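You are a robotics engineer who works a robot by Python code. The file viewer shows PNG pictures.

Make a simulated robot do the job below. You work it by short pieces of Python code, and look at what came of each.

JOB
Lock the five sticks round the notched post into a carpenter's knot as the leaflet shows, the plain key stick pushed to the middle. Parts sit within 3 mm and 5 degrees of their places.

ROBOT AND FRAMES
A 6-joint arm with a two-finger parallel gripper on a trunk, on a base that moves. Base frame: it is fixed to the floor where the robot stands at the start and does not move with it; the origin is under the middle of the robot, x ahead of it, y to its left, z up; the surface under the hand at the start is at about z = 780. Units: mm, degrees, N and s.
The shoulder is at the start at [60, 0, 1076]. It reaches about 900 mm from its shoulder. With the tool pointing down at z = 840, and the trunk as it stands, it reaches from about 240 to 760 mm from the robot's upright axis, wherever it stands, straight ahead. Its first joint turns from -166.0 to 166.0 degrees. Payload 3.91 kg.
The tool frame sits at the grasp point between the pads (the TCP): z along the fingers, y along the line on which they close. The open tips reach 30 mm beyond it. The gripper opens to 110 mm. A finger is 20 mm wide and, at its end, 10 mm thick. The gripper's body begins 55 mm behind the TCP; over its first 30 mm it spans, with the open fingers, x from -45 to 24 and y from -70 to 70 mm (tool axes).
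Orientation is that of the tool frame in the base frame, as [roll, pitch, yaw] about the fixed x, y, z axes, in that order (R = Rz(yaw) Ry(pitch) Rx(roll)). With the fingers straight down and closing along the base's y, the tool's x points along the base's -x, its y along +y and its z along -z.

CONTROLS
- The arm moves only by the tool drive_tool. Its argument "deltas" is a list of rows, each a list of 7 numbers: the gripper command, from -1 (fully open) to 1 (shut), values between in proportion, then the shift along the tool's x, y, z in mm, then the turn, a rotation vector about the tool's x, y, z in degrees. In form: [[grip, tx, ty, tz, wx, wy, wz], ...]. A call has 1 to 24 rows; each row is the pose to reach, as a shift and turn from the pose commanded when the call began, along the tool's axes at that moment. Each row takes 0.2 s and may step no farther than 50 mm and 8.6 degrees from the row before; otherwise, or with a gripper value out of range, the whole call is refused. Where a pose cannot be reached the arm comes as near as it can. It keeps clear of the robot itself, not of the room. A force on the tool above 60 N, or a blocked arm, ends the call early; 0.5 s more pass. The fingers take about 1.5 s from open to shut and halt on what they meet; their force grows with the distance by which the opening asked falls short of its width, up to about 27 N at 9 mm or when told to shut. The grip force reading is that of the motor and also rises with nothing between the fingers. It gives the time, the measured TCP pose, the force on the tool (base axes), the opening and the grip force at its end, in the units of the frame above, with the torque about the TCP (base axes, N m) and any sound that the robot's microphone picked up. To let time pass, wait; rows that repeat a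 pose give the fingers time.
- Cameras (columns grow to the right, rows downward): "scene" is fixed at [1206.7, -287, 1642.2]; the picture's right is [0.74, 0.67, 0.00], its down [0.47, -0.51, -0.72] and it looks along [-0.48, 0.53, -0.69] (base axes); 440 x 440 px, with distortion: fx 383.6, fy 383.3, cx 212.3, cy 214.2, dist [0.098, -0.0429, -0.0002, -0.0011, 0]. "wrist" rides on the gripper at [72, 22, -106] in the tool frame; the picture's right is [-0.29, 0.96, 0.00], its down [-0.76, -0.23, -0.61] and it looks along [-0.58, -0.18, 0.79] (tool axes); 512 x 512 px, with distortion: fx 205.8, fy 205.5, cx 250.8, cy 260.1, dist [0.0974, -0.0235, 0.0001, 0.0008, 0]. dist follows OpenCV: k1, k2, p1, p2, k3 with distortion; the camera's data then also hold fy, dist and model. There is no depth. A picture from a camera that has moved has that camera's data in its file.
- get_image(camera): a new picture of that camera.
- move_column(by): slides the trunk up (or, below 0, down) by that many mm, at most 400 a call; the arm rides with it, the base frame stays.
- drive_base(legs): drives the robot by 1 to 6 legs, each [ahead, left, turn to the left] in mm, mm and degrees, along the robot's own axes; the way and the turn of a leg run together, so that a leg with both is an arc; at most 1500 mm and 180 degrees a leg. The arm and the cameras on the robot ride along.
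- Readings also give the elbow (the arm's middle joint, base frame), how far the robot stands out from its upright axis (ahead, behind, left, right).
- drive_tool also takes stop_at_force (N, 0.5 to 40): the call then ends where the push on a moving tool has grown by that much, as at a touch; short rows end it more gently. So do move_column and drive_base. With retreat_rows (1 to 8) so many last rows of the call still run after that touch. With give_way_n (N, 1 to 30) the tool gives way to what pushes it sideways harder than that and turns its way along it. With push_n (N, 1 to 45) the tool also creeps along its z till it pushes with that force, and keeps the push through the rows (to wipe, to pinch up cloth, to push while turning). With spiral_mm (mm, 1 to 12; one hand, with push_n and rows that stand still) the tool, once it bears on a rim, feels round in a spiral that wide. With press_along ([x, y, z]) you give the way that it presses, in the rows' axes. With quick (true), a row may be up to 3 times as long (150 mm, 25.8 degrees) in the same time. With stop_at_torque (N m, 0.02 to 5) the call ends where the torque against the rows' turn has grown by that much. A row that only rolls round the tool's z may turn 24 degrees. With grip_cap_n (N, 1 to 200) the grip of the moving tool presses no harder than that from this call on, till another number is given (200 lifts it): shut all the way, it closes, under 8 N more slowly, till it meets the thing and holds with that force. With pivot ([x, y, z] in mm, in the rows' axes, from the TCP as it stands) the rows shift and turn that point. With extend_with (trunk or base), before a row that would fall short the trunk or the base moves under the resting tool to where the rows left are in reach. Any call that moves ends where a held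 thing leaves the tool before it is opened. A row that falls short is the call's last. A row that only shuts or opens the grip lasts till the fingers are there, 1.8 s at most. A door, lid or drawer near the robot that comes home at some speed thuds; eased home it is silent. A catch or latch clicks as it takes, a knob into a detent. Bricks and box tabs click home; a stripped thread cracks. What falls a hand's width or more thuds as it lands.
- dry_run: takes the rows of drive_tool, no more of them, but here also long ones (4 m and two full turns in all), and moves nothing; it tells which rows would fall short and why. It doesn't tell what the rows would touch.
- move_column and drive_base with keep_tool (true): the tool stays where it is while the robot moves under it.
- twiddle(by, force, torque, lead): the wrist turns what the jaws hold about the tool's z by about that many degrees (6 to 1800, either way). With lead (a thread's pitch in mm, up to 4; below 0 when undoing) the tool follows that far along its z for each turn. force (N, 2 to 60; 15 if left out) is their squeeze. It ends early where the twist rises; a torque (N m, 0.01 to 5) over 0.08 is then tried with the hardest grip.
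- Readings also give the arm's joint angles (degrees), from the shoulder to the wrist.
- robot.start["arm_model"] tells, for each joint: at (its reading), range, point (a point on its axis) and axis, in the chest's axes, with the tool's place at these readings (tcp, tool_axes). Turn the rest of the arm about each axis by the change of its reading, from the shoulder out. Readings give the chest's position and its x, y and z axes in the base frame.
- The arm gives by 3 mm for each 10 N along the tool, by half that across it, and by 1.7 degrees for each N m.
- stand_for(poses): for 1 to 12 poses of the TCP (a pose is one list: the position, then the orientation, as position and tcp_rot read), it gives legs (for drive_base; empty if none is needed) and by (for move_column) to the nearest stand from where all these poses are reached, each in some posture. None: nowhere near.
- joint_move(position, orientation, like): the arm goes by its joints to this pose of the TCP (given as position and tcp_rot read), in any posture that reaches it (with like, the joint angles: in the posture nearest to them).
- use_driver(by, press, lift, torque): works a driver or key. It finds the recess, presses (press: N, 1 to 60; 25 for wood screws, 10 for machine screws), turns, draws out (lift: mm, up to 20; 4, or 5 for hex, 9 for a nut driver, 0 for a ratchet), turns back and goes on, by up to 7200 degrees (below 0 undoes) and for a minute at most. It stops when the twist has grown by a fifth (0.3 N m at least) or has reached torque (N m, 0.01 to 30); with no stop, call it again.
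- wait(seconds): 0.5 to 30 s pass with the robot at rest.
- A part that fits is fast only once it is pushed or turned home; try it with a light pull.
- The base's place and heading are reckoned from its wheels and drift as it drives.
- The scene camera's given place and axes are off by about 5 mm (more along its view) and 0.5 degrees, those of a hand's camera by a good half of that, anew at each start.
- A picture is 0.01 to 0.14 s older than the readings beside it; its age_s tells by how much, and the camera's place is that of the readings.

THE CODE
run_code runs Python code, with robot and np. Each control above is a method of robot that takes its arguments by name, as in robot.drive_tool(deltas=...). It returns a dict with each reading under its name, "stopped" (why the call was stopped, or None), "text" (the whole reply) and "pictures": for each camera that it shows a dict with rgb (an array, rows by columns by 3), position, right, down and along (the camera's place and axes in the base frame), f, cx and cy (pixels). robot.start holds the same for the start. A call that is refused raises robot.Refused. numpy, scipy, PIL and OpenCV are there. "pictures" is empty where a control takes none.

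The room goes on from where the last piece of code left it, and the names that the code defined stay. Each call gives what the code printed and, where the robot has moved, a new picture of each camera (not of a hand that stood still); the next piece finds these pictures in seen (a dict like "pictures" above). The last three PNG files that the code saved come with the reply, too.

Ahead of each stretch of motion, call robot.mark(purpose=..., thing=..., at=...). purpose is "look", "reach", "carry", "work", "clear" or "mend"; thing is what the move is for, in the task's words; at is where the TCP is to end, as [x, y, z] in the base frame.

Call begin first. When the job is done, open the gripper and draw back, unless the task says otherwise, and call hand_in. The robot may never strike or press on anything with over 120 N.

Request:
begin()

```text
The code runs in /workdir/runs/start0.
t: 0.0
position: [322.4, 232.7, 1141.6]
tcp_rot: [-179.9, 0.0, -180.0]
contact_force: [0.3, -0.7, -0.5]
ft_torque: [-0.01, 0.01, -0.02]
opening: 110.3
grip_force: 0.0
joint angles: [-41.5, 8.8, 0.0, 92.0, 0.0, 79.2, 41.5]
elbow: [80.0, 16.0, 1437.4]
trunk travel left (down, up): [-516.0, 74.0]
robot x, y, heading: [-0.8, -0.4, 0.1]
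stands out: [377.0, 296.0, 303.0, 296.0]
chest position: [-0.4, 0.5, 1076.2]
chest axes: [[1.0, 0.0, -0.0002], [0.0, 1.0, -0.0008], [0.0002, 0.0008, 1.0]]
at 0 s; pictures: scene, wrist
```

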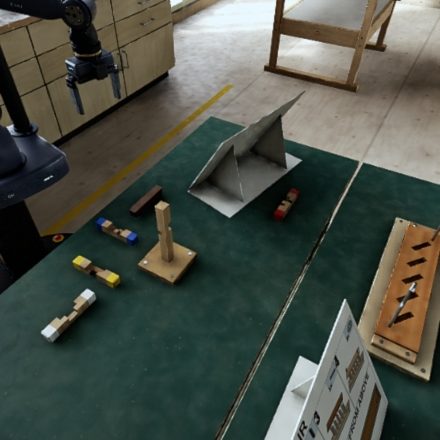

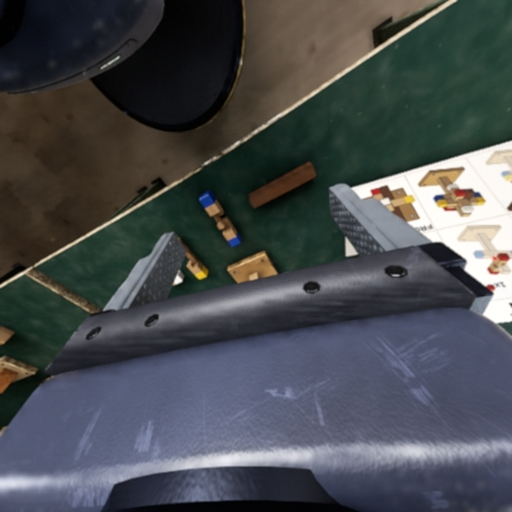

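```python
import numpy as np, cv2
from PIL import Image
print(robot.start.keys())
print(robot.start['text'])
print(robot.start['arm_model'])
for k,v in robot.start['pictures'].items():
    print(k,{a:b for a,b in v.items() if a!='rgb'})
sc=robot.start['pictures']['scene']['rgb']
wr=robot.start['pictures']['wrist']['rgb']
def up(im,box,s,name):
    x0,y0,x1,y1=box
    c=im[y0:y1,x0:x1]
    c=cv2.resize(np.ascontiguousarray(c),None,fx=s,fy=s,interpolation=cv2.INTER_CUBIC)
    Image.fromarray(np.clip(c,0,255).astype(np.uint8)).save(name)
up(sc,(20,160,320,360),4,'a.png')
up(wr,(150,120,512,340),3.5,'b.png')
```

```text
dict_keys(['stopped', 'text', 't', 'position', 'tcp_rot', 'contact_force', 'ft_torque', 'opening', 'grip_force', 'joint angles', 'elbow', 'trunk travel left (down, up)', 'robot x, y, heading', 'stands out', 'chest position', 'chest axes', 'pictures', 'arm_model'])
t: 0.0
position: [322.4, 232.7, 1141.6]
tcp_rot: [-179.9, 0.0, -180.0]
contact_force: [0.3, -0.7, -0.5]
ft_torque: [-0.01, 0.01, -0.02]
opening: 110.3
grip_force: 0.0
joint angles: [-41.5, 8.8, 0.0, 92.0, 0.0, 79.2, 41.5]
elbow: [80.0, 16.0, 1437.4]
trunk travel left (down, up): [-516.0, 74.0]
robot x, y, heading: [-0.8, -0.4, 0.1]
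stands out: [377.0, 296.0, 303.0, 296.0]
chest position: [-0.4, 0.5, 1076.2]
chest axes: [[1.0, 0.0, -0.0002], [0.0, 1.0, -0.0008], [0.0002, 0.0008, 1.0]]
{'at': [-41.45, 8.81, 0.0, 91.98, -0.01, 79.21, 41.45], 'range': [[-164.0, 164.0], [-84.0, 118.0], [0.0, 0.0], [2.0, 152.0], [-164.0, 164.0], [-115.0, 115.0], [-172.0, 172.0]], 'point': [[59.8, -0.8, -165.5], [59.8, -0.9, 0.2], [72.3, 10.1, 108.1], [79.3, 16.1, 364.5], [154.3, 82.3, 315.0], [322.5, 230.9, 272.4], [322.5, 231.0, 202.4]], 'axis': [[0.0002, 0.0008, -1.0], [-0.662, 0.7495, 0.0005], [0.0, 0.0, 0.0], [-0.662, 0.7495, 0.0005], [0.7363, 0.6505, -0.1865], [-0.662, 0.7495, 0.0004], [0.0003, 0.0008, -1.0]], 'slides': [False, False, False, False, False, False, False], 'tcp': [322.6, 231.1, 67.4], 'tool_axes': [[-1.0, 0.0, -0.0003], [0.0, 1.0, 0.0008], [0.0003, 0.0008, -1.0]]}
scene {'position': array([1206.7, -287. , 1642.2]), 'right': array([0.7397, 0.6729, 0.    ]), 'down': array([ 0.4666, -0.5129, -0.7206]), 'along': array([-0.4849,  0.533 , -0.6933]), 'f': 383.6, 'cx': 212.3, 'cy': 214.2, 'fy': 383.3, 'dist': array([ 0.098 , -0.0429, -0.0002, -0.0011,  0.    ]), 'model': 'radial', 'age_s': 0.102}
wrist {'position': array([ 249.6,  255.6, 1249.5]), 'right': array([ 0.2888,  0.9574, -0.0029]), 'down': array([ 0.7608, -0.2276,  0.6077]), 'along': array([ 0.5812, -0.1777, -0.7941]), 'f': 205.8, 'cx': 250.8, 'cy': 260.1, 'fy': 205.5, 'dist': array([ 0.0974, -0.0235,  0.0001,  0.0008,  0.    ]), 'model': 'radial', 'age_s': 0.104}
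at 0 s; pictures: a.png, b.png
```

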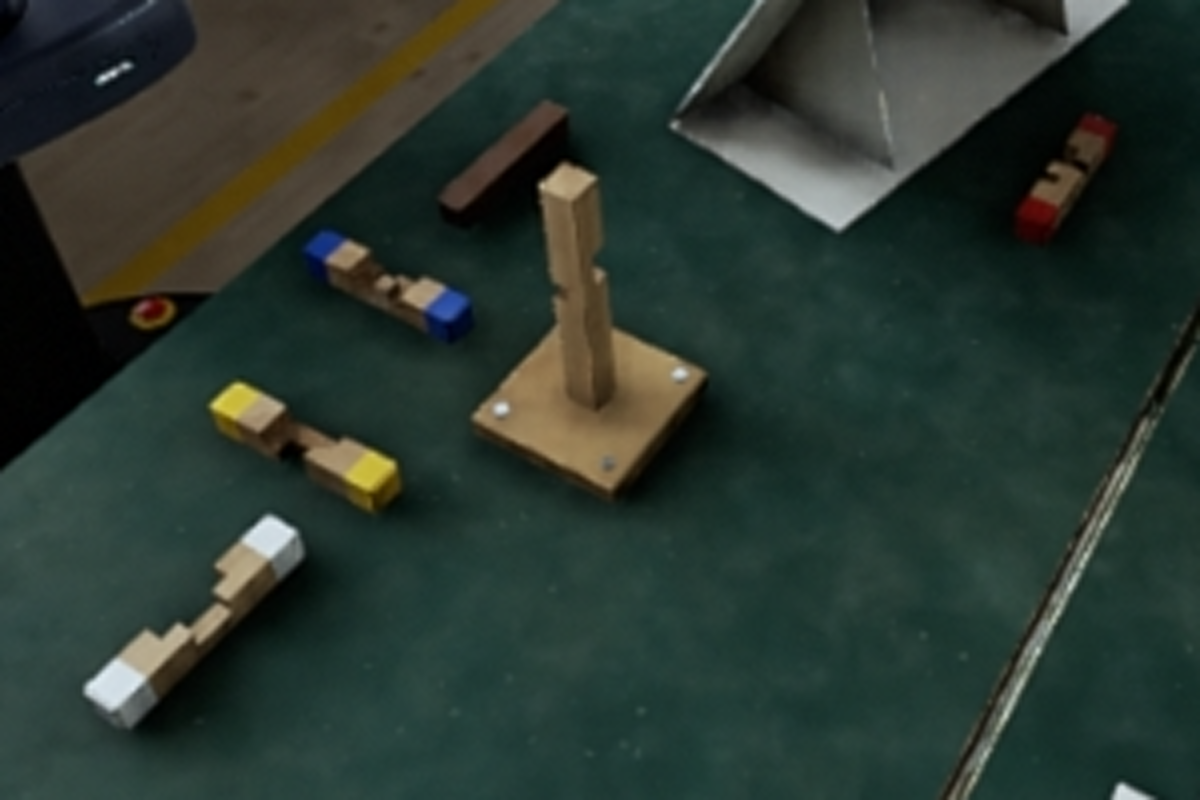

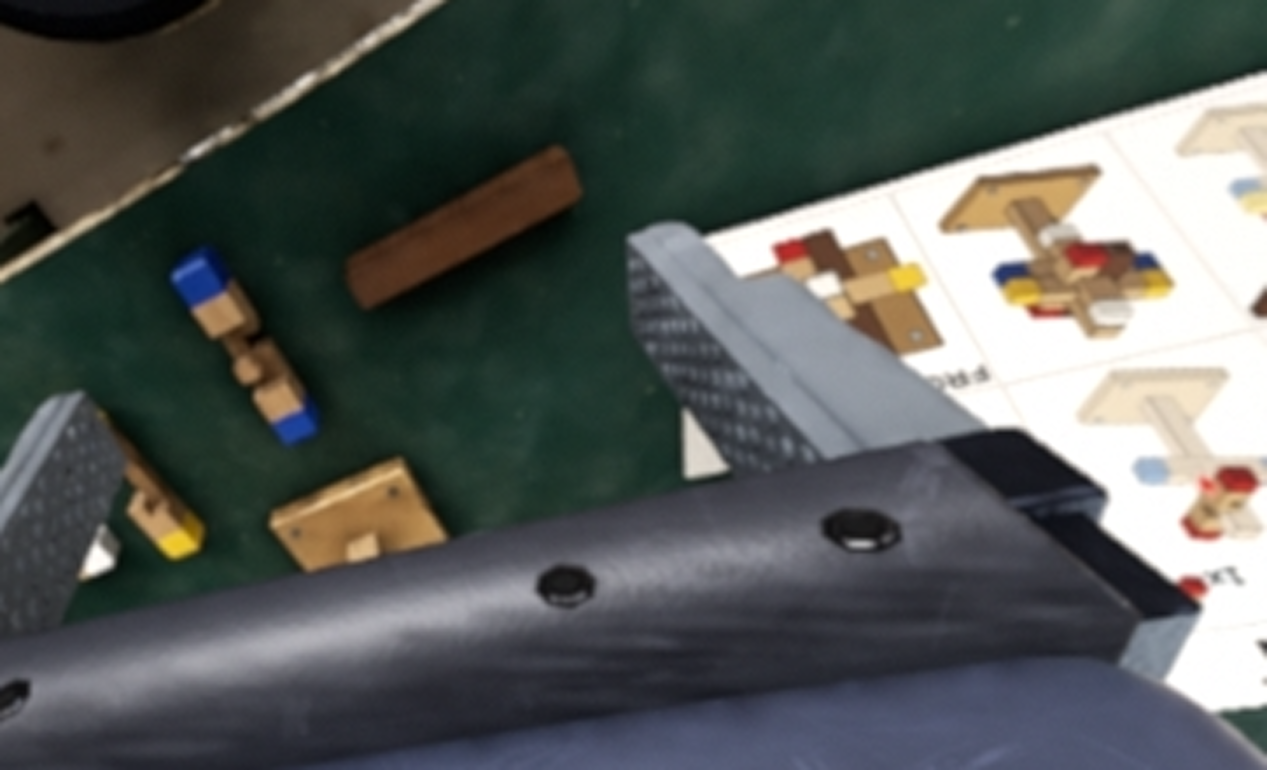

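```python
from scipy.spatial.transform import Rotation as Rot, Slerp
np.set_printoptions(precision=2,suppress=True,linewidth=160)
def Kmat(c): return np.array([[c['f'],0,c['cx']],[0,c.get('fy',c['f']),c['cy']],[0,0,1.]])
def Rc(c): return np.array([c['right'],c['down'],c['along']],float)
def ray(c,uv):
    p=cv2.undistortPointsIter(np.array(uv,float).reshape(-1,1,2),Kmat(c),np.array(c['dist'],float),None,None,(cv2.TERM_CRITERIA_COUNT|cv2.TERM_CRITERIA_EPS,50,1e-9)).reshape(-1,2)
    d=np.c_[p,np.ones(len(p))]@Rc(c)
    return d/np.linalg.norm(d,axis=1,keepdims=True)
def onz(c,uv,z):
    d=ray(c,uv); t=(z-c['position'][2])/d[:,2]
    return np.array(c['position'])+d*t[:,None]
def proj(c,P):
    P=np.array(P,float).reshape(-1,3)
    q=(P-np.array(c['position']))@Rc(c).T
    x=q[:,0]/q[:,2]; y=q[:,1]/q[:,2]
    k1,k2,p1,p2,k3=c['dist']; r2=x*x+y*y
    s=1+k1*r2+k2*r2*r2+k3*r2**3
    xd=x*s+2*p1*x*y+p2*(r2+2*x*x); yd=y*s+p1*(r2+2*y*y)+2*p2*x*y
    return np.c_[c['f']*xd+c['cx'],c.get('fy',c['f'])*yd+c['cy']]
def tri(obs):
    A=np.zeros((3,3));b=np.zeros(3)
    for c,uv in obs:
        d=ray(c,uv)[0]; M=np.eye(3)-np.outer(d,d); A+=M;b+=M@np.array(c['position'])
    X=np.linalg.solve(A,b)
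    return X,[float(np.linalg.norm(proj(c,X)[0]-uv)) for c,uv in obs]
S0=robot.start['pictures']['scene'];W0=robot.start['pictures']['wrist']
def a2s(p): return [(p[0]+.5)/4-.5+20,(p[1]+.5)/4-.5+160]
def b2w(p): return [(p[0]+.5)/3.5-.5+150,(p[1]+.5)/3.5-.5+120]
for n,pts,z in [('white',[(83,688),(120,710),(302,535),(270,513)],804),('yellow',[(210,405),(238,382),(400,463),(372,491)],804),('blue',[(304,247),(327,229),(472,300),(448,323)],804),('key',[(438,200),(458,213),(568,110),(546,100)],804),('red',[(1016,214),(1046,226),(1118,125),(1090,114)],804),('plate',[(472,417),(612,487),(707,372)],792),('leafbase',[(672,125),(840,230)],781)]:
    print(n,onz(S0,[a2s(p) for p in pts],z))
print(onz(S0,[(302,160)],781))
print(tri([(S0,a2s((472,417))),(W0,b2w((272,522)))]))
print(tri([(S0,a2s((448,323))),(W0,b2w((285,445)))]))
print(tri([(S0,a2s((568,110))),(W0,b2w((582,195)))]))
print(tri([(S0,a2s((840,230))),(W0,b2w((685,478)))]))
```

```text
white [[ 589.95 -208.02  804.  ]
 [ 618.55 -201.36  804.  ]
 [ 595.51  -62.03  804.  ]
 [ 565.97  -65.68  804.  ]]
yellow [[459.37 -40.87 804.  ]
 [455.78 -16.47 804.  ]
 [596.04  14.72 804.  ]
 [600.75 -11.58 804.  ]]
blue [[377.5   93.44 804.  ]
 [374.   116.97 804.  ]
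 [515.22 143.11 804.  ]
 [520.19 116.57 804.  ]]
key [[411.04 195.22 804.  ]
 [434.35 196.22 804.  ]
 [404.11 339.8  804.  ]
 [380.46 336.16 804.  ]]
red [[760.28 491.19 804.  ]
 [785.53 495.81 804.  ]
 [759.68 636.38 804.  ]
 [734.37 632.8  804.  ]]
plate [[592.54  77.07 792.  ]
 [708.86 101.41 792.  ]
 [685.95 216.99 792.  ]]
leafbase [[463.1  403.75 781.  ]
 [654.67 402.5  781.  ]]
[[656.1  820.53 781.  ]]
(array([593.89,  78.11, 792.85]), [0.5729379273598765, 0.5479462790367331])
(array([519.56, 118.13, 802.65]), [0.35093286121304174, 0.3932480728049114])
(array([404.27, 342.87, 803.96]), [0.808943094993753, 1.3823798066115303])
(array([654.22, 404.39, 780.4 ]), [0.36215727143676224, 0.45346041644264257])
at 0 s; pictures: none, as the robot has not moved
```

```python
def onplane(c,uv,p0,n):
    d=ray(c,uv); t=((np.array(p0)-c['position'])@n)/(d@n)
    return np.array(c['position'])+d*t[:,None]
print(onplane(S0,[(305,91)],[0,820,0],np.array([0,1.,0])),onplane(S0,[(222,144)],[0,403,0],np.array([0,1.,0])))
def Rof(r): return Rot.from_euler('xyz',r['tcp_rot'],degrees=True).as_matrix()
def Rz(a): return Rot.from_euler('z',a,degrees=True).as_matrix()
def Ry(a): return Rot.from_euler('y',a,degrees=True).as_matrix()
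def Rx(a): return Rot.from_euler('x',a,degrees=True).as_matrix()
RD=np.diag([-1.,1,-1])
class St: pass
st=St(); st.p=np.array(robot.start['position'],float); st.R=Rof(robot.start); st.g=-1; st.last=robot.start
def rows_for(poses,grips):
    out=[]
    for (p,R),g in zip(poses,grips):
        t=st.R.T@(np.array(p)-st.p); w=Rot.from_matrix(st.R.T@R).as_rotvec(degrees=True)
        out.append([float(g)]+[float(x) for x in t]+[float(x) for x in w])
    return out
def dry(poses):
    r=robot.dry_run(deltas=rows_for(poses,[st.g]*len(poses))); return r['text']
CAM=np.array([72,22,-106.])
def camat(p,R):
    c=dict(W0); R0=Rof(robot.start)
    c['position']=np.array(p)+R@CAM
    for k in('right','down','along'): c[k]=R@R0.T@W0[k]
    return c
print(Rof(robot.start).T@(W0['position']-robot.start['position']))
```

```text
[[ 616.54  820.   1041.03]] [[ 615.55  403.   1039.94]]
[  72.8    22.71 -107.94]
at 0 s; pictures: none, as the robot has not moved
```

```python
LC=np.array([[463,403,781],[463,820,781],[616,820,1040],[616,403,1040.]])
im=np.ascontiguousarray(wr.copy())
cands=[]
for (cp,pit,yaw),col in zip([([320,612,1060],35,0),([330,612,1040],45,0),([330,590,1080],30,0)],[(255,0,0),(0,255,0),(0,0,255)]):
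    R=Rz(yaw)@Ry(-pit)@RD; p=np.array(cp)-R@CAM
    c=camat(p,R); q=proj(c,LC)
    cv2.polylines(im,[q.round().astype(np.int32)],True,col,1)
    print(p,R[:,2],q.round().tolist(),dry([(p,R)]))
    cands.append((p,R))
Image.fromarray(im).save('a.png')
```

```text
[ 439.78  590.   1014.47] [ 0.57  0.   -0.82] [[69.0, 112.0], [475.0, -61.0], [493.0, 274.0], [163.0, 333.0]] every row is in reach
[ 455.87  590.   1015.96] [ 0.71  0.   -0.71] [[3.0, 53.0], [433.0, -35.0], [489.0, 245.0], [156.0, 313.0]] every row is in reach
[ 445.35  568.   1024.2 ] [ 0.5   0.   -0.87] [[98.0, 114.0], [487.0, -49.0], [528.0, 272.0], [173.0, 334.0]] every row is in reach
at 0 s; pictures: scene, wrist, a.png
```

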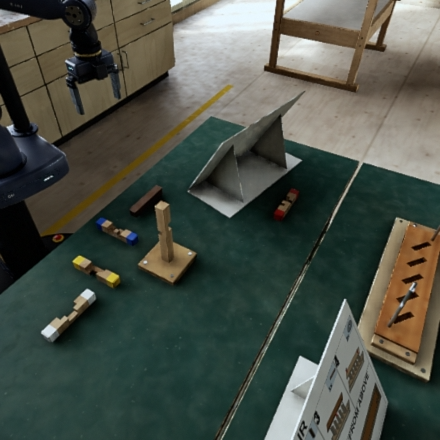

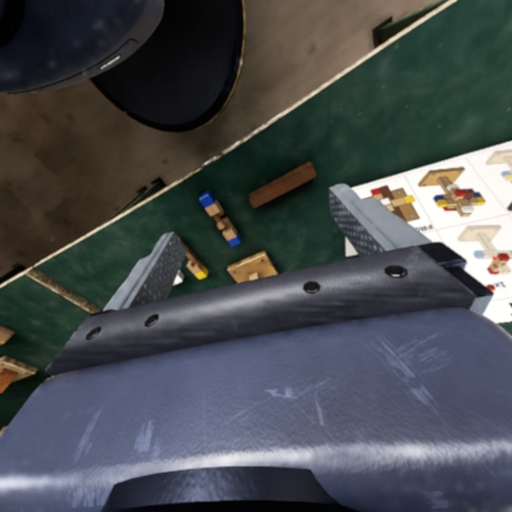

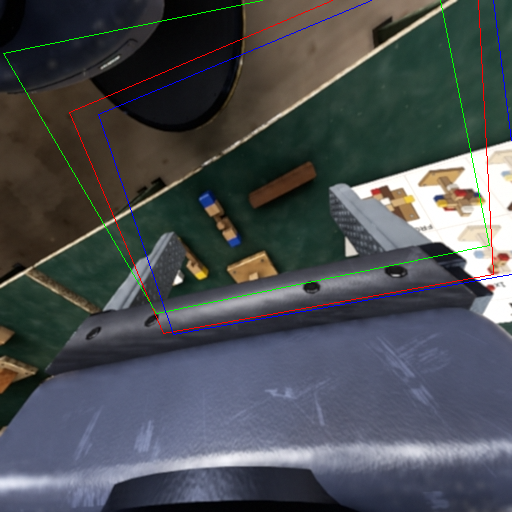

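```python
import pickle,os
PICS={}
def keep(name,r=None):
    for cam in('wrist','scene'):
        if r is not None and cam in r['pictures']: c=r['pictures'][cam]
        else: c=robot.get_image(camera=cam)['pictures'][cam]
        c=dict(c); c['tp']=np.array(st.last['position'],float); c['tR']=Rof(st.last)
        PICS[name+'_'+cam[0]]=c
def show(r):
    print({k:r.get(k) for k in('stopped','t','position','tcp_rot','contact_force','ft_torque','opening','grip_force','joint angles','trunk travel left (down, up)')})
    for l in r['text'].split('\n'):
        if l.split(':')[0] not in('t','position','tcp_rot','contact_force','ft_torque','opening','grip_force','joint angles','elbow','trunk travel left (down, up)','robot x, y, heading','stands out','chest position','chest axes'): print('  >',l)
def path(wps,vmax=42.,wmax=7.5,blend=0.,nmin=2):
    P=[st.p]+[np.array(w[0],float) for w in wps]; Rs=[st.R]+[w[1] for w in wps]
    L=[max(np.linalg.norm(P[i+1]-P[i])/vmax,np.degrees(Rot.from_matrix(Rs[i].T@Rs[i+1]).magnitude())/wmax,1e-6) for i in range(len(wps))]
    S=np.r_[0,np.cumsum(L)]; T=S[-1]
    n=max(nmin,int(np.ceil(T+1.2)))
    w=np.ones(n)
    if n>=4: w[0]=.5;w[-1]=.4;w[-2]=.9
    elif n>=2: w[-1]=.6
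    s=np.cumsum(w)/w.sum()*T; s[-1]=T
    sl=Slerp(S,Rot.from_matrix(np.array(Rs))); P=np.array(P)
    def pos(x): return np.array([np.interp(x,S,P[:,k]) for k in range(3)])
    out=[]
    for x in s:
        b=min(blend,x,T-x)
        p=np.mean([pos(x+u) for u in np.linspace(-b,b,9)],axis=0)
        out.append((p,sl(min(x,T)).as_matrix()))
    return out
def run(poses,g=None,quiet=False,**kw):
    if g is None: g=st.g
    gs=list(g) if hasattr(g,'__len__') else [g]*len(poses)
    for i in range(0,len(poses),24):
        ch=poses[i:i+24]
        r=robot.drive_tool(deltas=rows_for(ch,gs[i:i+24]),**kw); st.last=r; st.g=gs[i:i+24][-1]
        if r['stopped'] or any(k in kw for k in('push_n','give_way_n')):
            st.p=np.array(r['position'],float); st.R=Rof(r); break
        st.p=np.array(ch[-1][0],float); st.R=ch[-1][1]
    if not quiet: show(r); print('err',np.array(r['position'])-poses[-1][0],Rot.from_matrix(Rof(r)@poses[-1][1].T).as_rotvec(degrees=True))
    return r
R=Ry(-52)@RD; p=np.array([325,612,1035.])-R@CAM
print(p,dry([(p,R)]))
robot.mark(purpose='look',thing='leaflet',at=p.tolist())
r=run(path([(p,R)])); keep('leaf',r)
def rect(c,o,ex,ey,w,h,s,name=None):
    u,v=np.meshgrid(np.arange(int(w*s))/s,np.arange(int(h*s))/s)
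    P=np.array(o)+u[...,None]*np.array(ex)+v[...,None]*np.array(ey)
    q=proj(c,P.reshape(-1,3)).reshape(u.shape+(2,)).astype(np.float32)
    im=cv2.remap(np.ascontiguousarray(c['rgb']),q[...,0],q[...,1],cv2.INTER_LANCZOS4)
    if name: Image.fromarray(np.clip(im,0,255).astype(np.uint8)).save(name)
    return im
ey=np.array([-.509,0,-.861])
_=rect(PICS['leaf_w'],np.array([616,830,1040])-10*ey,[0,-1,0],ey,440,320,3,'a.png')
```

```text
[ 452.86  590.   1026.48] every row is in reach
{'stopped': None, 't': 3.2, 'position': [456.9, 592.1, 1028.0], 'tcp_rot': [179.9, 51.6, 179.7], 'contact_force': [0.3, 0.3, 0.2], 'ft_torque': [0.02, 0.01, 0.01], 'opening': 110.3, 'grip_force': 0.0, 'joint angles': [-68.2, 64.2, 0.0, 38.8, -53.5, 64.9, 87.2], 'trunk travel left (down, up)': [-516.0, 74.0]}
  > joints allow a turn about the tool's z of: [80.0, -260.0]
err [4.04 2.1  1.52] [ 0.06  0.4  -0.22]
at 3 s; pictures: scene, wrist, a.png
```

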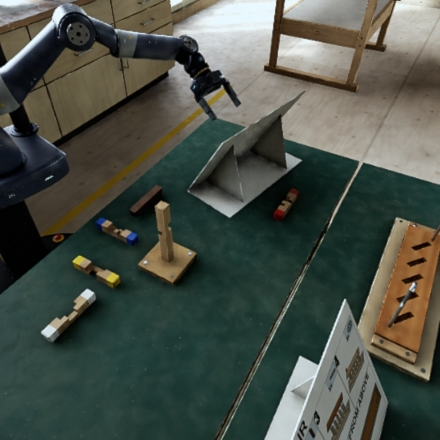

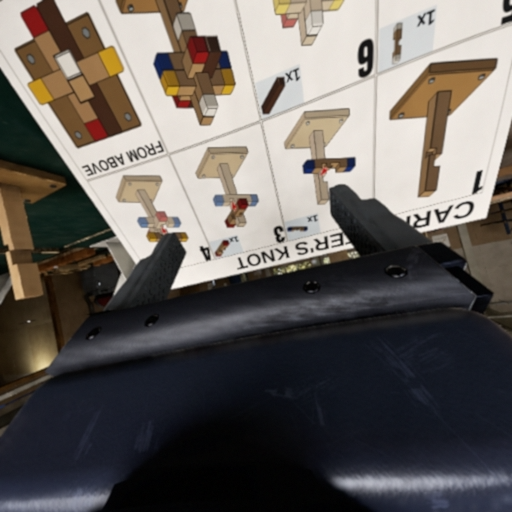

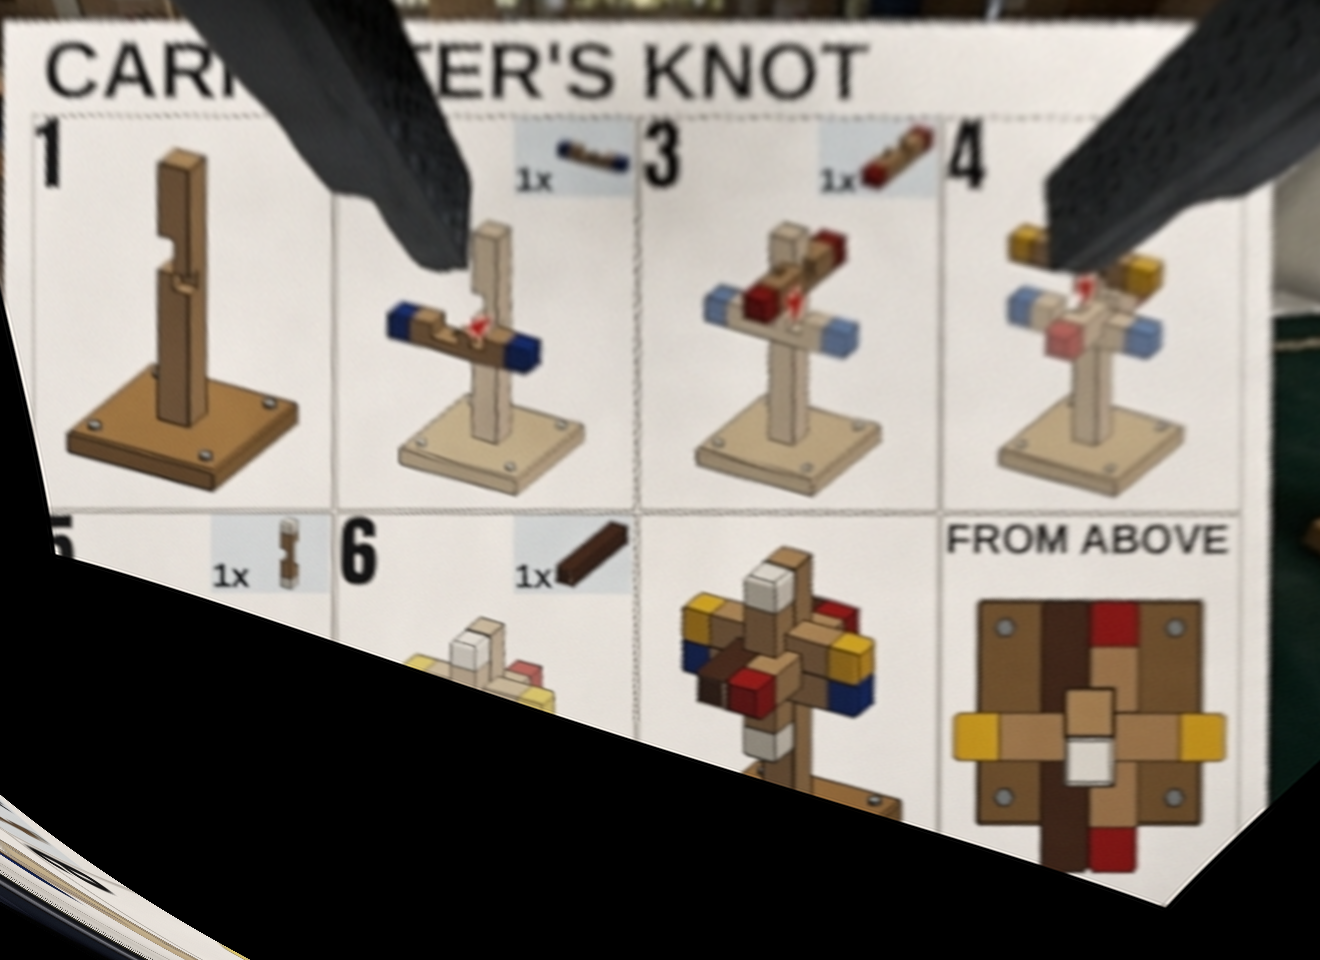

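```python
def grab(name,cam='wrist',n=4):
    ims=[]
    for i in range(n):
        r=robot.get_image(camera=cam); ims.append(r['pictures'][cam]['rgb'].astype(np.float32))
    c=dict(r['pictures'][cam]); c['rgb']=np.mean(ims,axis=0)
    if 'position' in r: c['tp']=np.array(r['position'],float); c['tR']=Rof(r)
    c['noise']=np.std(ims,axis=0).mean()
    PICS[name]=c; return r
r=grab('leaf2'); print(r['text'],PICS['leaf2']['noise'],PICS['leaf2']['position'],PICS['leaf_w']['position'])
o=np.array([616,830,1040])-10*ey; ex=np.array([0,-1.,0])
def gam(im,g=.7): return (255*(np.clip(im,0,255)/255.)**g).astype(np.uint8)
Image.fromarray(gam(rect(PICS['leaf2'],o+10*ex+38*ey,ex,ey,205,135,6.5))).save('a.png')
Image.fromarray(gam(rect(PICS['leaf2'],o+210*ex+38*ey,ex,ey,205,135,6.5))).save('b.png')
```

```text
taken 2.208985 [ 328.9  614.7 1038.5] [ 328.9  614.7 1038.5]
at 3 s; pictures: a.png, b.png
```

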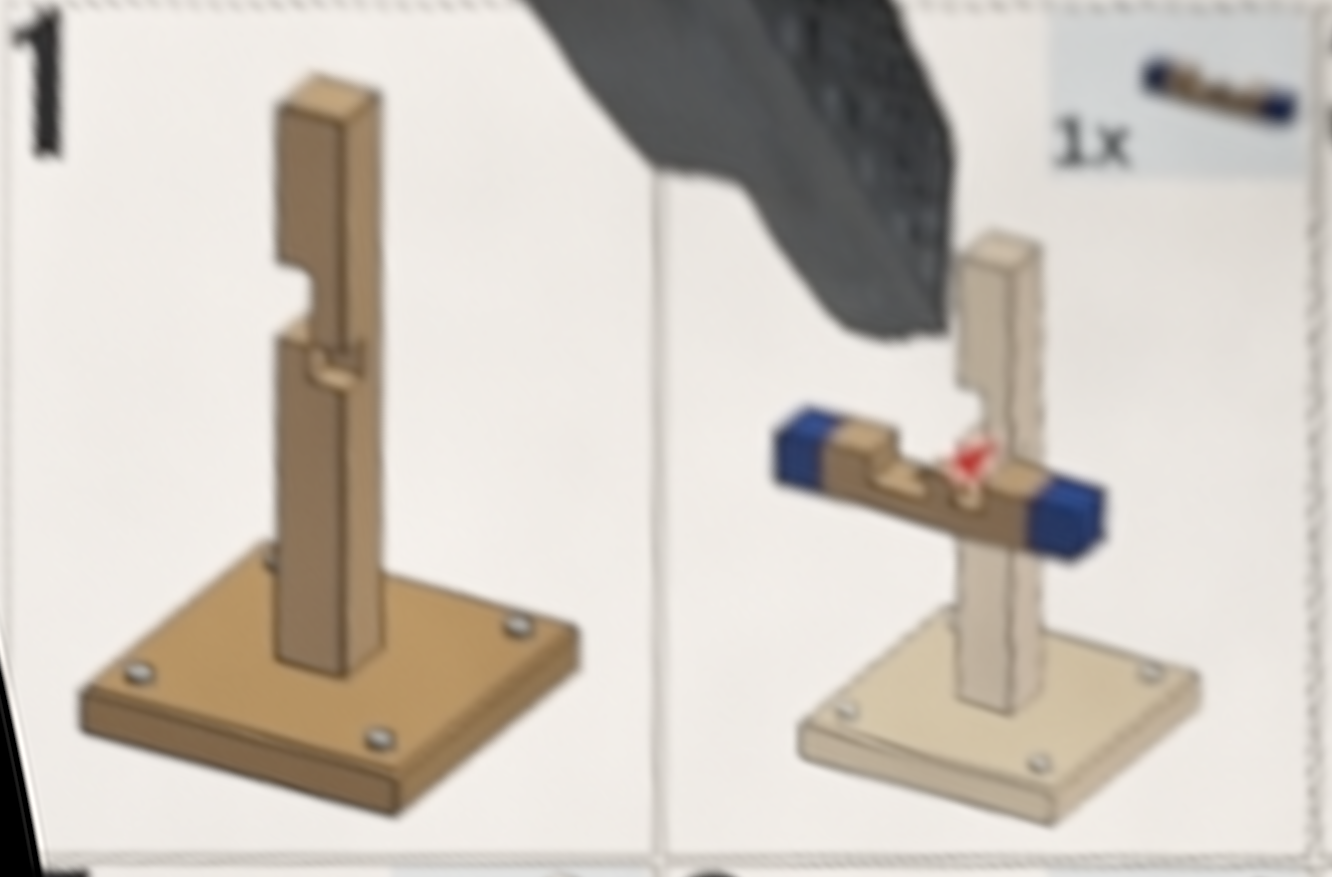

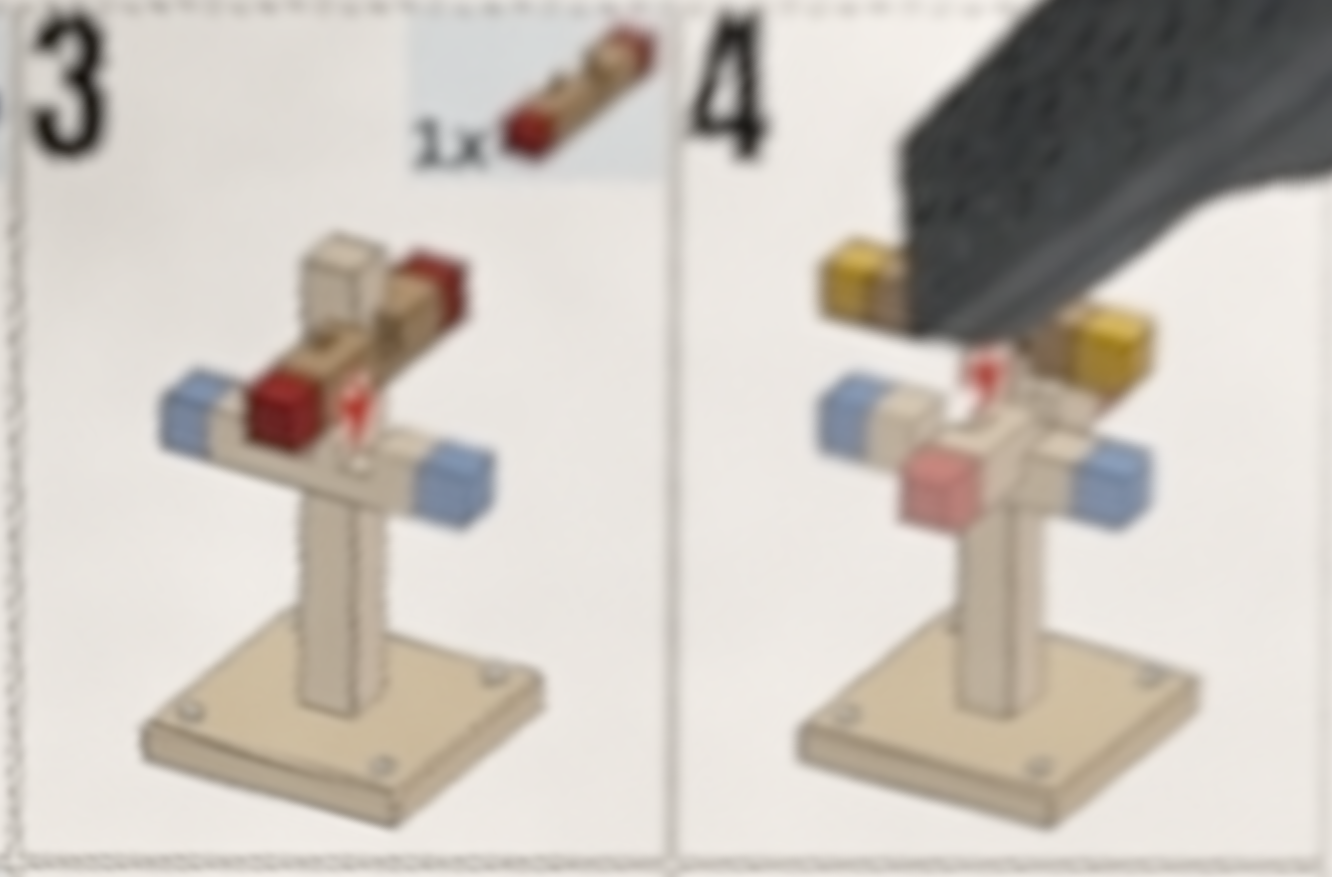

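```python
mask=np.zeros((512,512),np.uint8)
cv2.fillPoly(mask,[np.array([(0,0),(511,0),(511,300),(480,265),(440,242),(415,232),(375,197),(350,185),(330,185),(332,218),(360,255),(170,292),(186,255),(172,232),(160,238),(103,308),(80,318),(48,370),(0,420)],np.int32)],1)
mask[0]=0;mask[:,0]=0;mask[:,-1]=0
DT=cv2.distanceTransform(mask,cv2.DIST_L2,3)
def free(q):
    q=np.round(q).astype(int); ok=(q>=0).all(1)&(q<512).all(1)
    d=np.zeros(len(q)); d[ok]=DT[q[ok,1],q[ok,0]]; return d
def lp(u,v): return o+u*ex+v*ey
pts=np.array([lp(u,v) for u in(330,360,410) for v in(42,80,125)]+[lp(u,v) for u in(25,100,195) for v in(200,275)])
nrm=np.array([-.861,0,.509]); res=[]
import itertools
for cx,cy,cz,pit,roll,yaw in itertools.product([330,350,370],[540,570,600],[1020,1050,1080],[25,32,40,48],[-30,-15,0,15,30],[-15,0,15]):
    R=Rz(yaw)@Ry(-pit)@RD@Rz(roll); p=np.array([cx,cy,cz])-R@CAM
    if (p+30*R[:,2]-o)@nrm<70: continue
    c=camat(p,R); q=proj(c,pts); f=free(q).min()
    if f<5: continue
    sc_=np.sqrt(np.abs(np.cross(proj(c,pts+ex)-q,proj(c,pts+ey)-q)))
    res.append((round(sc_.min(),2),round(sc_[9:].min(),2),f,cx,cy,cz,pit,roll,yaw))
res.sort(reverse=True)
for x in res[:15]: print(x)
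```

```text
code7:7: RuntimeWarning: invalid value encountered in cast
  q=np.round(q).astype(int); ok=(q>=0).all(1)&(q<512).all(1)
(np.float64(0.94), np.float64(0.94), np.float64(16.972299575805664), 370, 600, 1080, 32, -30, 0)
(np.float64(0.92), np.float64(1.0), np.float64(12.323699951171875), 350, 600, 1050, 40, -30, 0)
(np.float64(0.86), np.float64(0.86), np.float64(8.756500244140625), 350, 600, 1080, 32, -30, 0)
(np.float64(0.84), np.float64(0.91), np.float64(5.477200031280518), 330, 600, 1050, 40, -30, 0)
(np.float64(0.83), np.float64(1.03), np.float64(9.17080020904541), 330, 600, 1020, 48, -30, 0)
(np.float64(0.83), np.float64(0.91), np.float64(14.233699798583984), 330, 600, 1080, 40, -30, 0)
(np.float64(0.8), np.float64(0.8), np.float64(6.432199954986572), 330, 570, 1080, 40, -15, 15)
(np.float64(0.73), np.float64(0.73), np.float64(10.954400062561035), 330, 600, 1080, 32, -15, 15)
(np.float64(0.71), np.float64(0.71), np.float64(14.324999809265137), 330, 540, 1050, 48, -30, 15)
(np.float64(0.68), np.float64(0.68), np.float64(17.190000534057617), 350, 540, 1080, 40, -30, 15)
(np.float64(0.64), np.float64(0.64), np.float64(10.54010009765625), 330, 540, 1080, 40, -30, 15)
at 3 s; pictures: none, as the robot has not moved
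```

```python
R=Ry(-38)@RD@Rz(-30); p=np.array([356,600,1056.])-R@CAM
print(p,dry([(p,R)]),(p+30*R[:,2]-o)@nrm)
robot.mark(purpose='look',thing='leaflet',at=p.tolist())
r=run(path([(p,R)])); grab('leaf3')
Image.fromarray(gam(rect(PICS['leaf3'],o,ex,ey,440,320,3))).save('a.png')
Image.fromarray(gam(rect(PICS['leaf3'],o+10*ex+168*ey,ex,ey,205,135,6.5))).save('b.png')
Image.fromarray(gam(rect(PICS['leaf3'],o+210*ex+38*ey,ex,ey,205,135,6.5))).save('c.png')
```

```text
[ 479.06  616.95 1017.63] every row is in reach 78.58135605537488
{'stopped': None, 't': 4.9, 'position': [480.3, 616.8, 1020.2], 'tcp_rot': [-158.9, 32.1, -143.8], 'contact_force': [0.6, -0.1, 0.2], 'ft_torque': [-0.04, 0.02, -0.01], 'opening': 110.3, 'grip_force': 0.0, 'joint angles': [-64.3, 75.0, 0.0, 12.7, -34.4, 76.3, 37.7], 'trunk travel left (down, up)': [-516.0, 74.0]}
  > joints allow a turn about the tool's z of: [130.0, -210.0]
err [ 1.24 -0.15  2.57] [0.09 0.22 0.1 ]
at 5 s; pictures: scene, wrist, a.png, b.png, c.png
```

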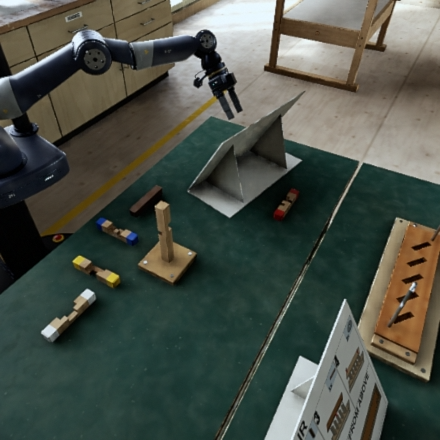

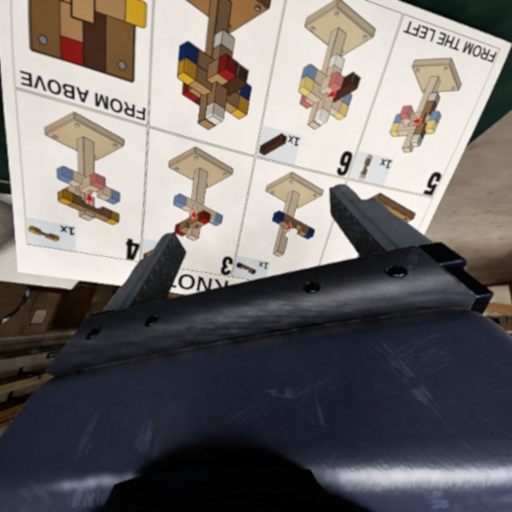

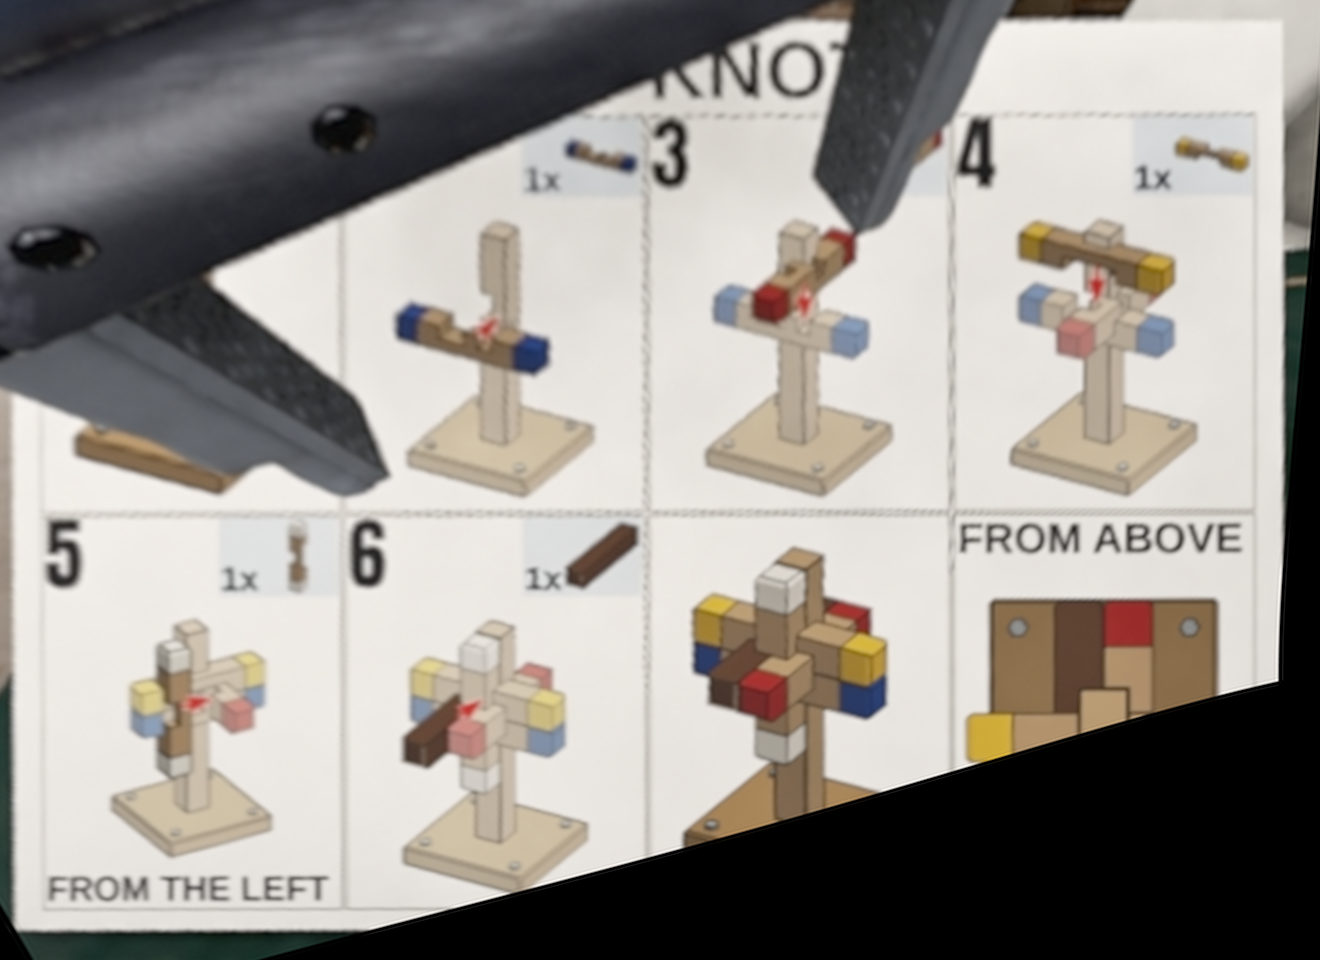

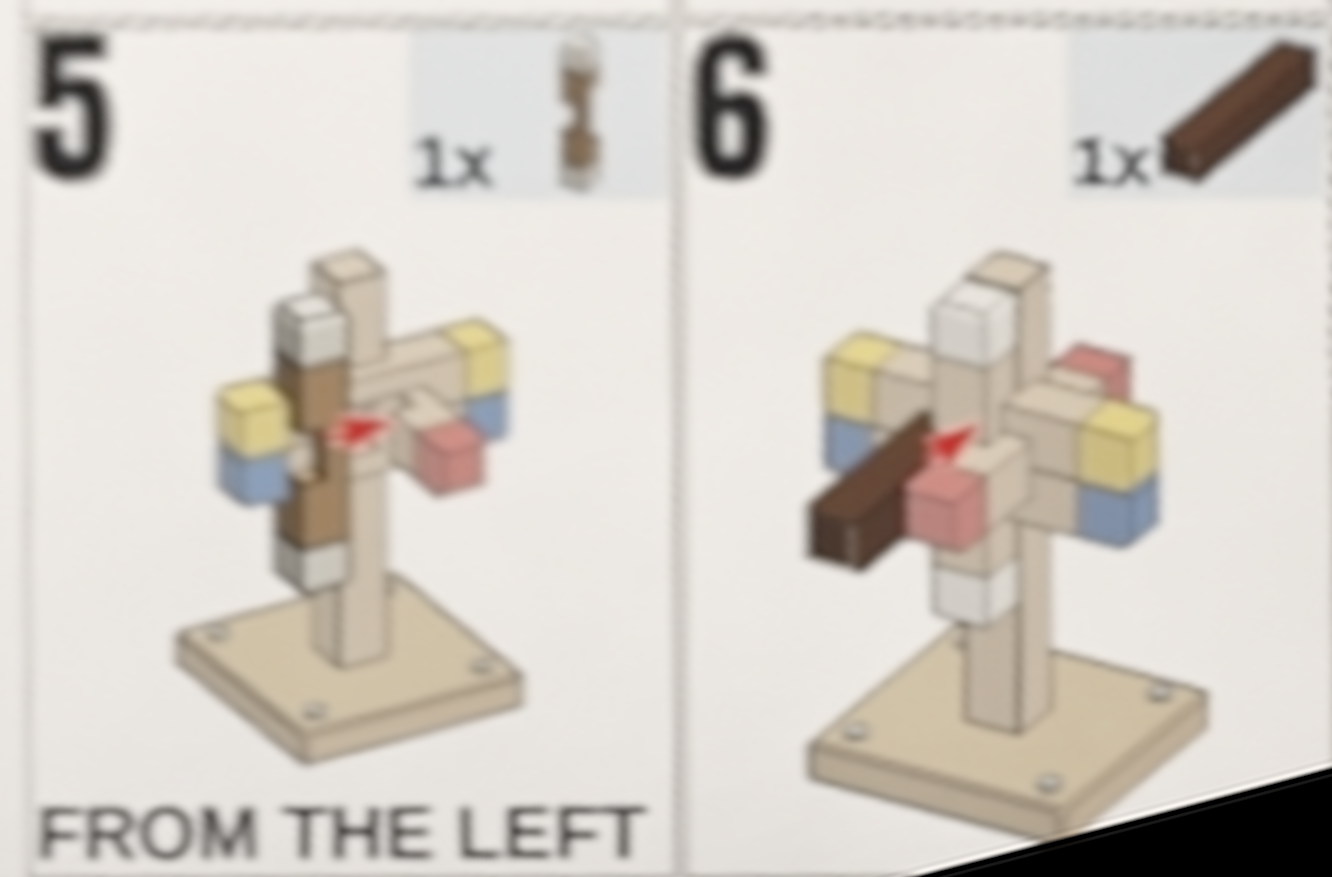

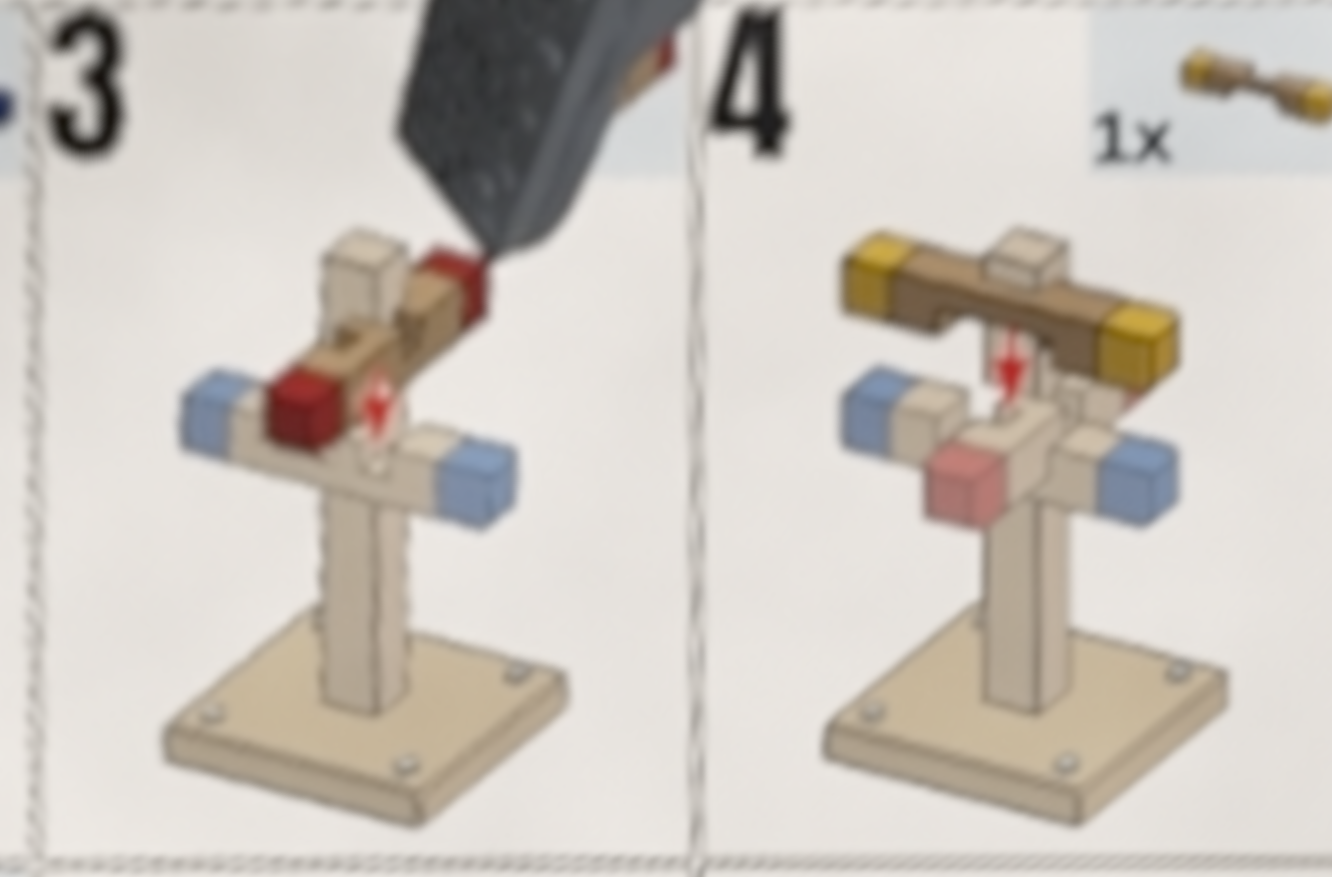

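```python
grab('s1','scene',10); S1=PICS['s1']
def crop(c,box,s,g=.7):
    x0,y0,x1,y1=box
    im=cv2.resize(np.ascontiguousarray(c['rgb'][y0:y1,x0:x1]).astype(np.float32),None,fx=s,fy=s,interpolation=cv2.INTER_LANCZOS4)
    return gam(im,g)
def save(im,n): Image.fromarray(np.clip(im,0,255).astype(np.uint8)).save(n)
t=[crop(S1,(x-32,y-32,x+32,y+32),8,.6) for x,y in[(117,231),(287,204),(96,271),(68,315),(163,230),(147,200)]]
save(np.vstack([np.hstack(t[:3]),np.hstack(t[3:])]),'a.png')
CT=camat([0,0,0],np.eye(3))
print(onplane(CT,[(330,187),(333,218),(360,255),(385,247)],[0,55,0],np.array([0,1.,0])))
print(onplane(CT,[(174,233),(186,256),(170,292),(130,305)],[0,-55,0],np.array([0,1.,0])))
save(crop(S1,(170,20,270,130),8,.5),'b.png')
save(crop(W0,(80,170,480,330),3.5,.7),'c.png')
c=PICS['leaf3'];print(Rof(st.last).T@(c['position']-st.last['position']), Rc(c)@Rof(st.last))
print(st.last['text'])
import os,sys;print(os.cpu_count(),sys.version,cv2.__version__)
try:
    import numba;print(numba.__version__)
except Exception as e: print(e)
```

```text
[[ 18.53  55.    20.41]
 [ -0.93  55.    17.54]
 [ -0.42  55.   -23.66]
 [ 18.3   55.   -43.56]]
[[ 14.02 -55.    28.67]
 [ -5.87 -55.    25.86]
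 [ -5.56 -55.   -13.17]
 [ 14.18 -55.   -39.45]]
[  72.07   21.6  -106.52] [[-0.29  0.96 -0.  ]
 [-0.76 -0.23 -0.61]
 [-0.58 -0.17  0.8 ]]
t: 4.9
position: [480.3, 616.8, 1020.2]
tcp_rot: [-158.9, 32.1, -143.8]
contact_force: [0.6, -0.1, 0.2]
ft_torque: [-0.04, 0.02, -0.01]
opening: 110.3
grip_force: 0.0
joint angles: [-64.3, 75.0, 0.0, 12.7, -34.4, 76.3, 37.7]
elbow: [206.9, 309.5, 1199.8]
joints allow a turn about the tool's z of: [130.0, -210.0]
trunk travel left (down, up): [-516.0, 74.0]
robot x, y, heading: [-0.8, -0.4, 0.1]
stands out: [531.0, 296.0, 683.0, 296.0]
chest position: [1.0, 1.8, 1076.5]
chest axes: [[1.0, 0.0, -0.0005], [0.0, 1.0, -0.002], [0.0005, 0.002, 1.0]]
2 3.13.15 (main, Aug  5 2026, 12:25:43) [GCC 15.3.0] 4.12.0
No module named 'numba'
at 5 s; pictures: a.png, b.png, c.png
```

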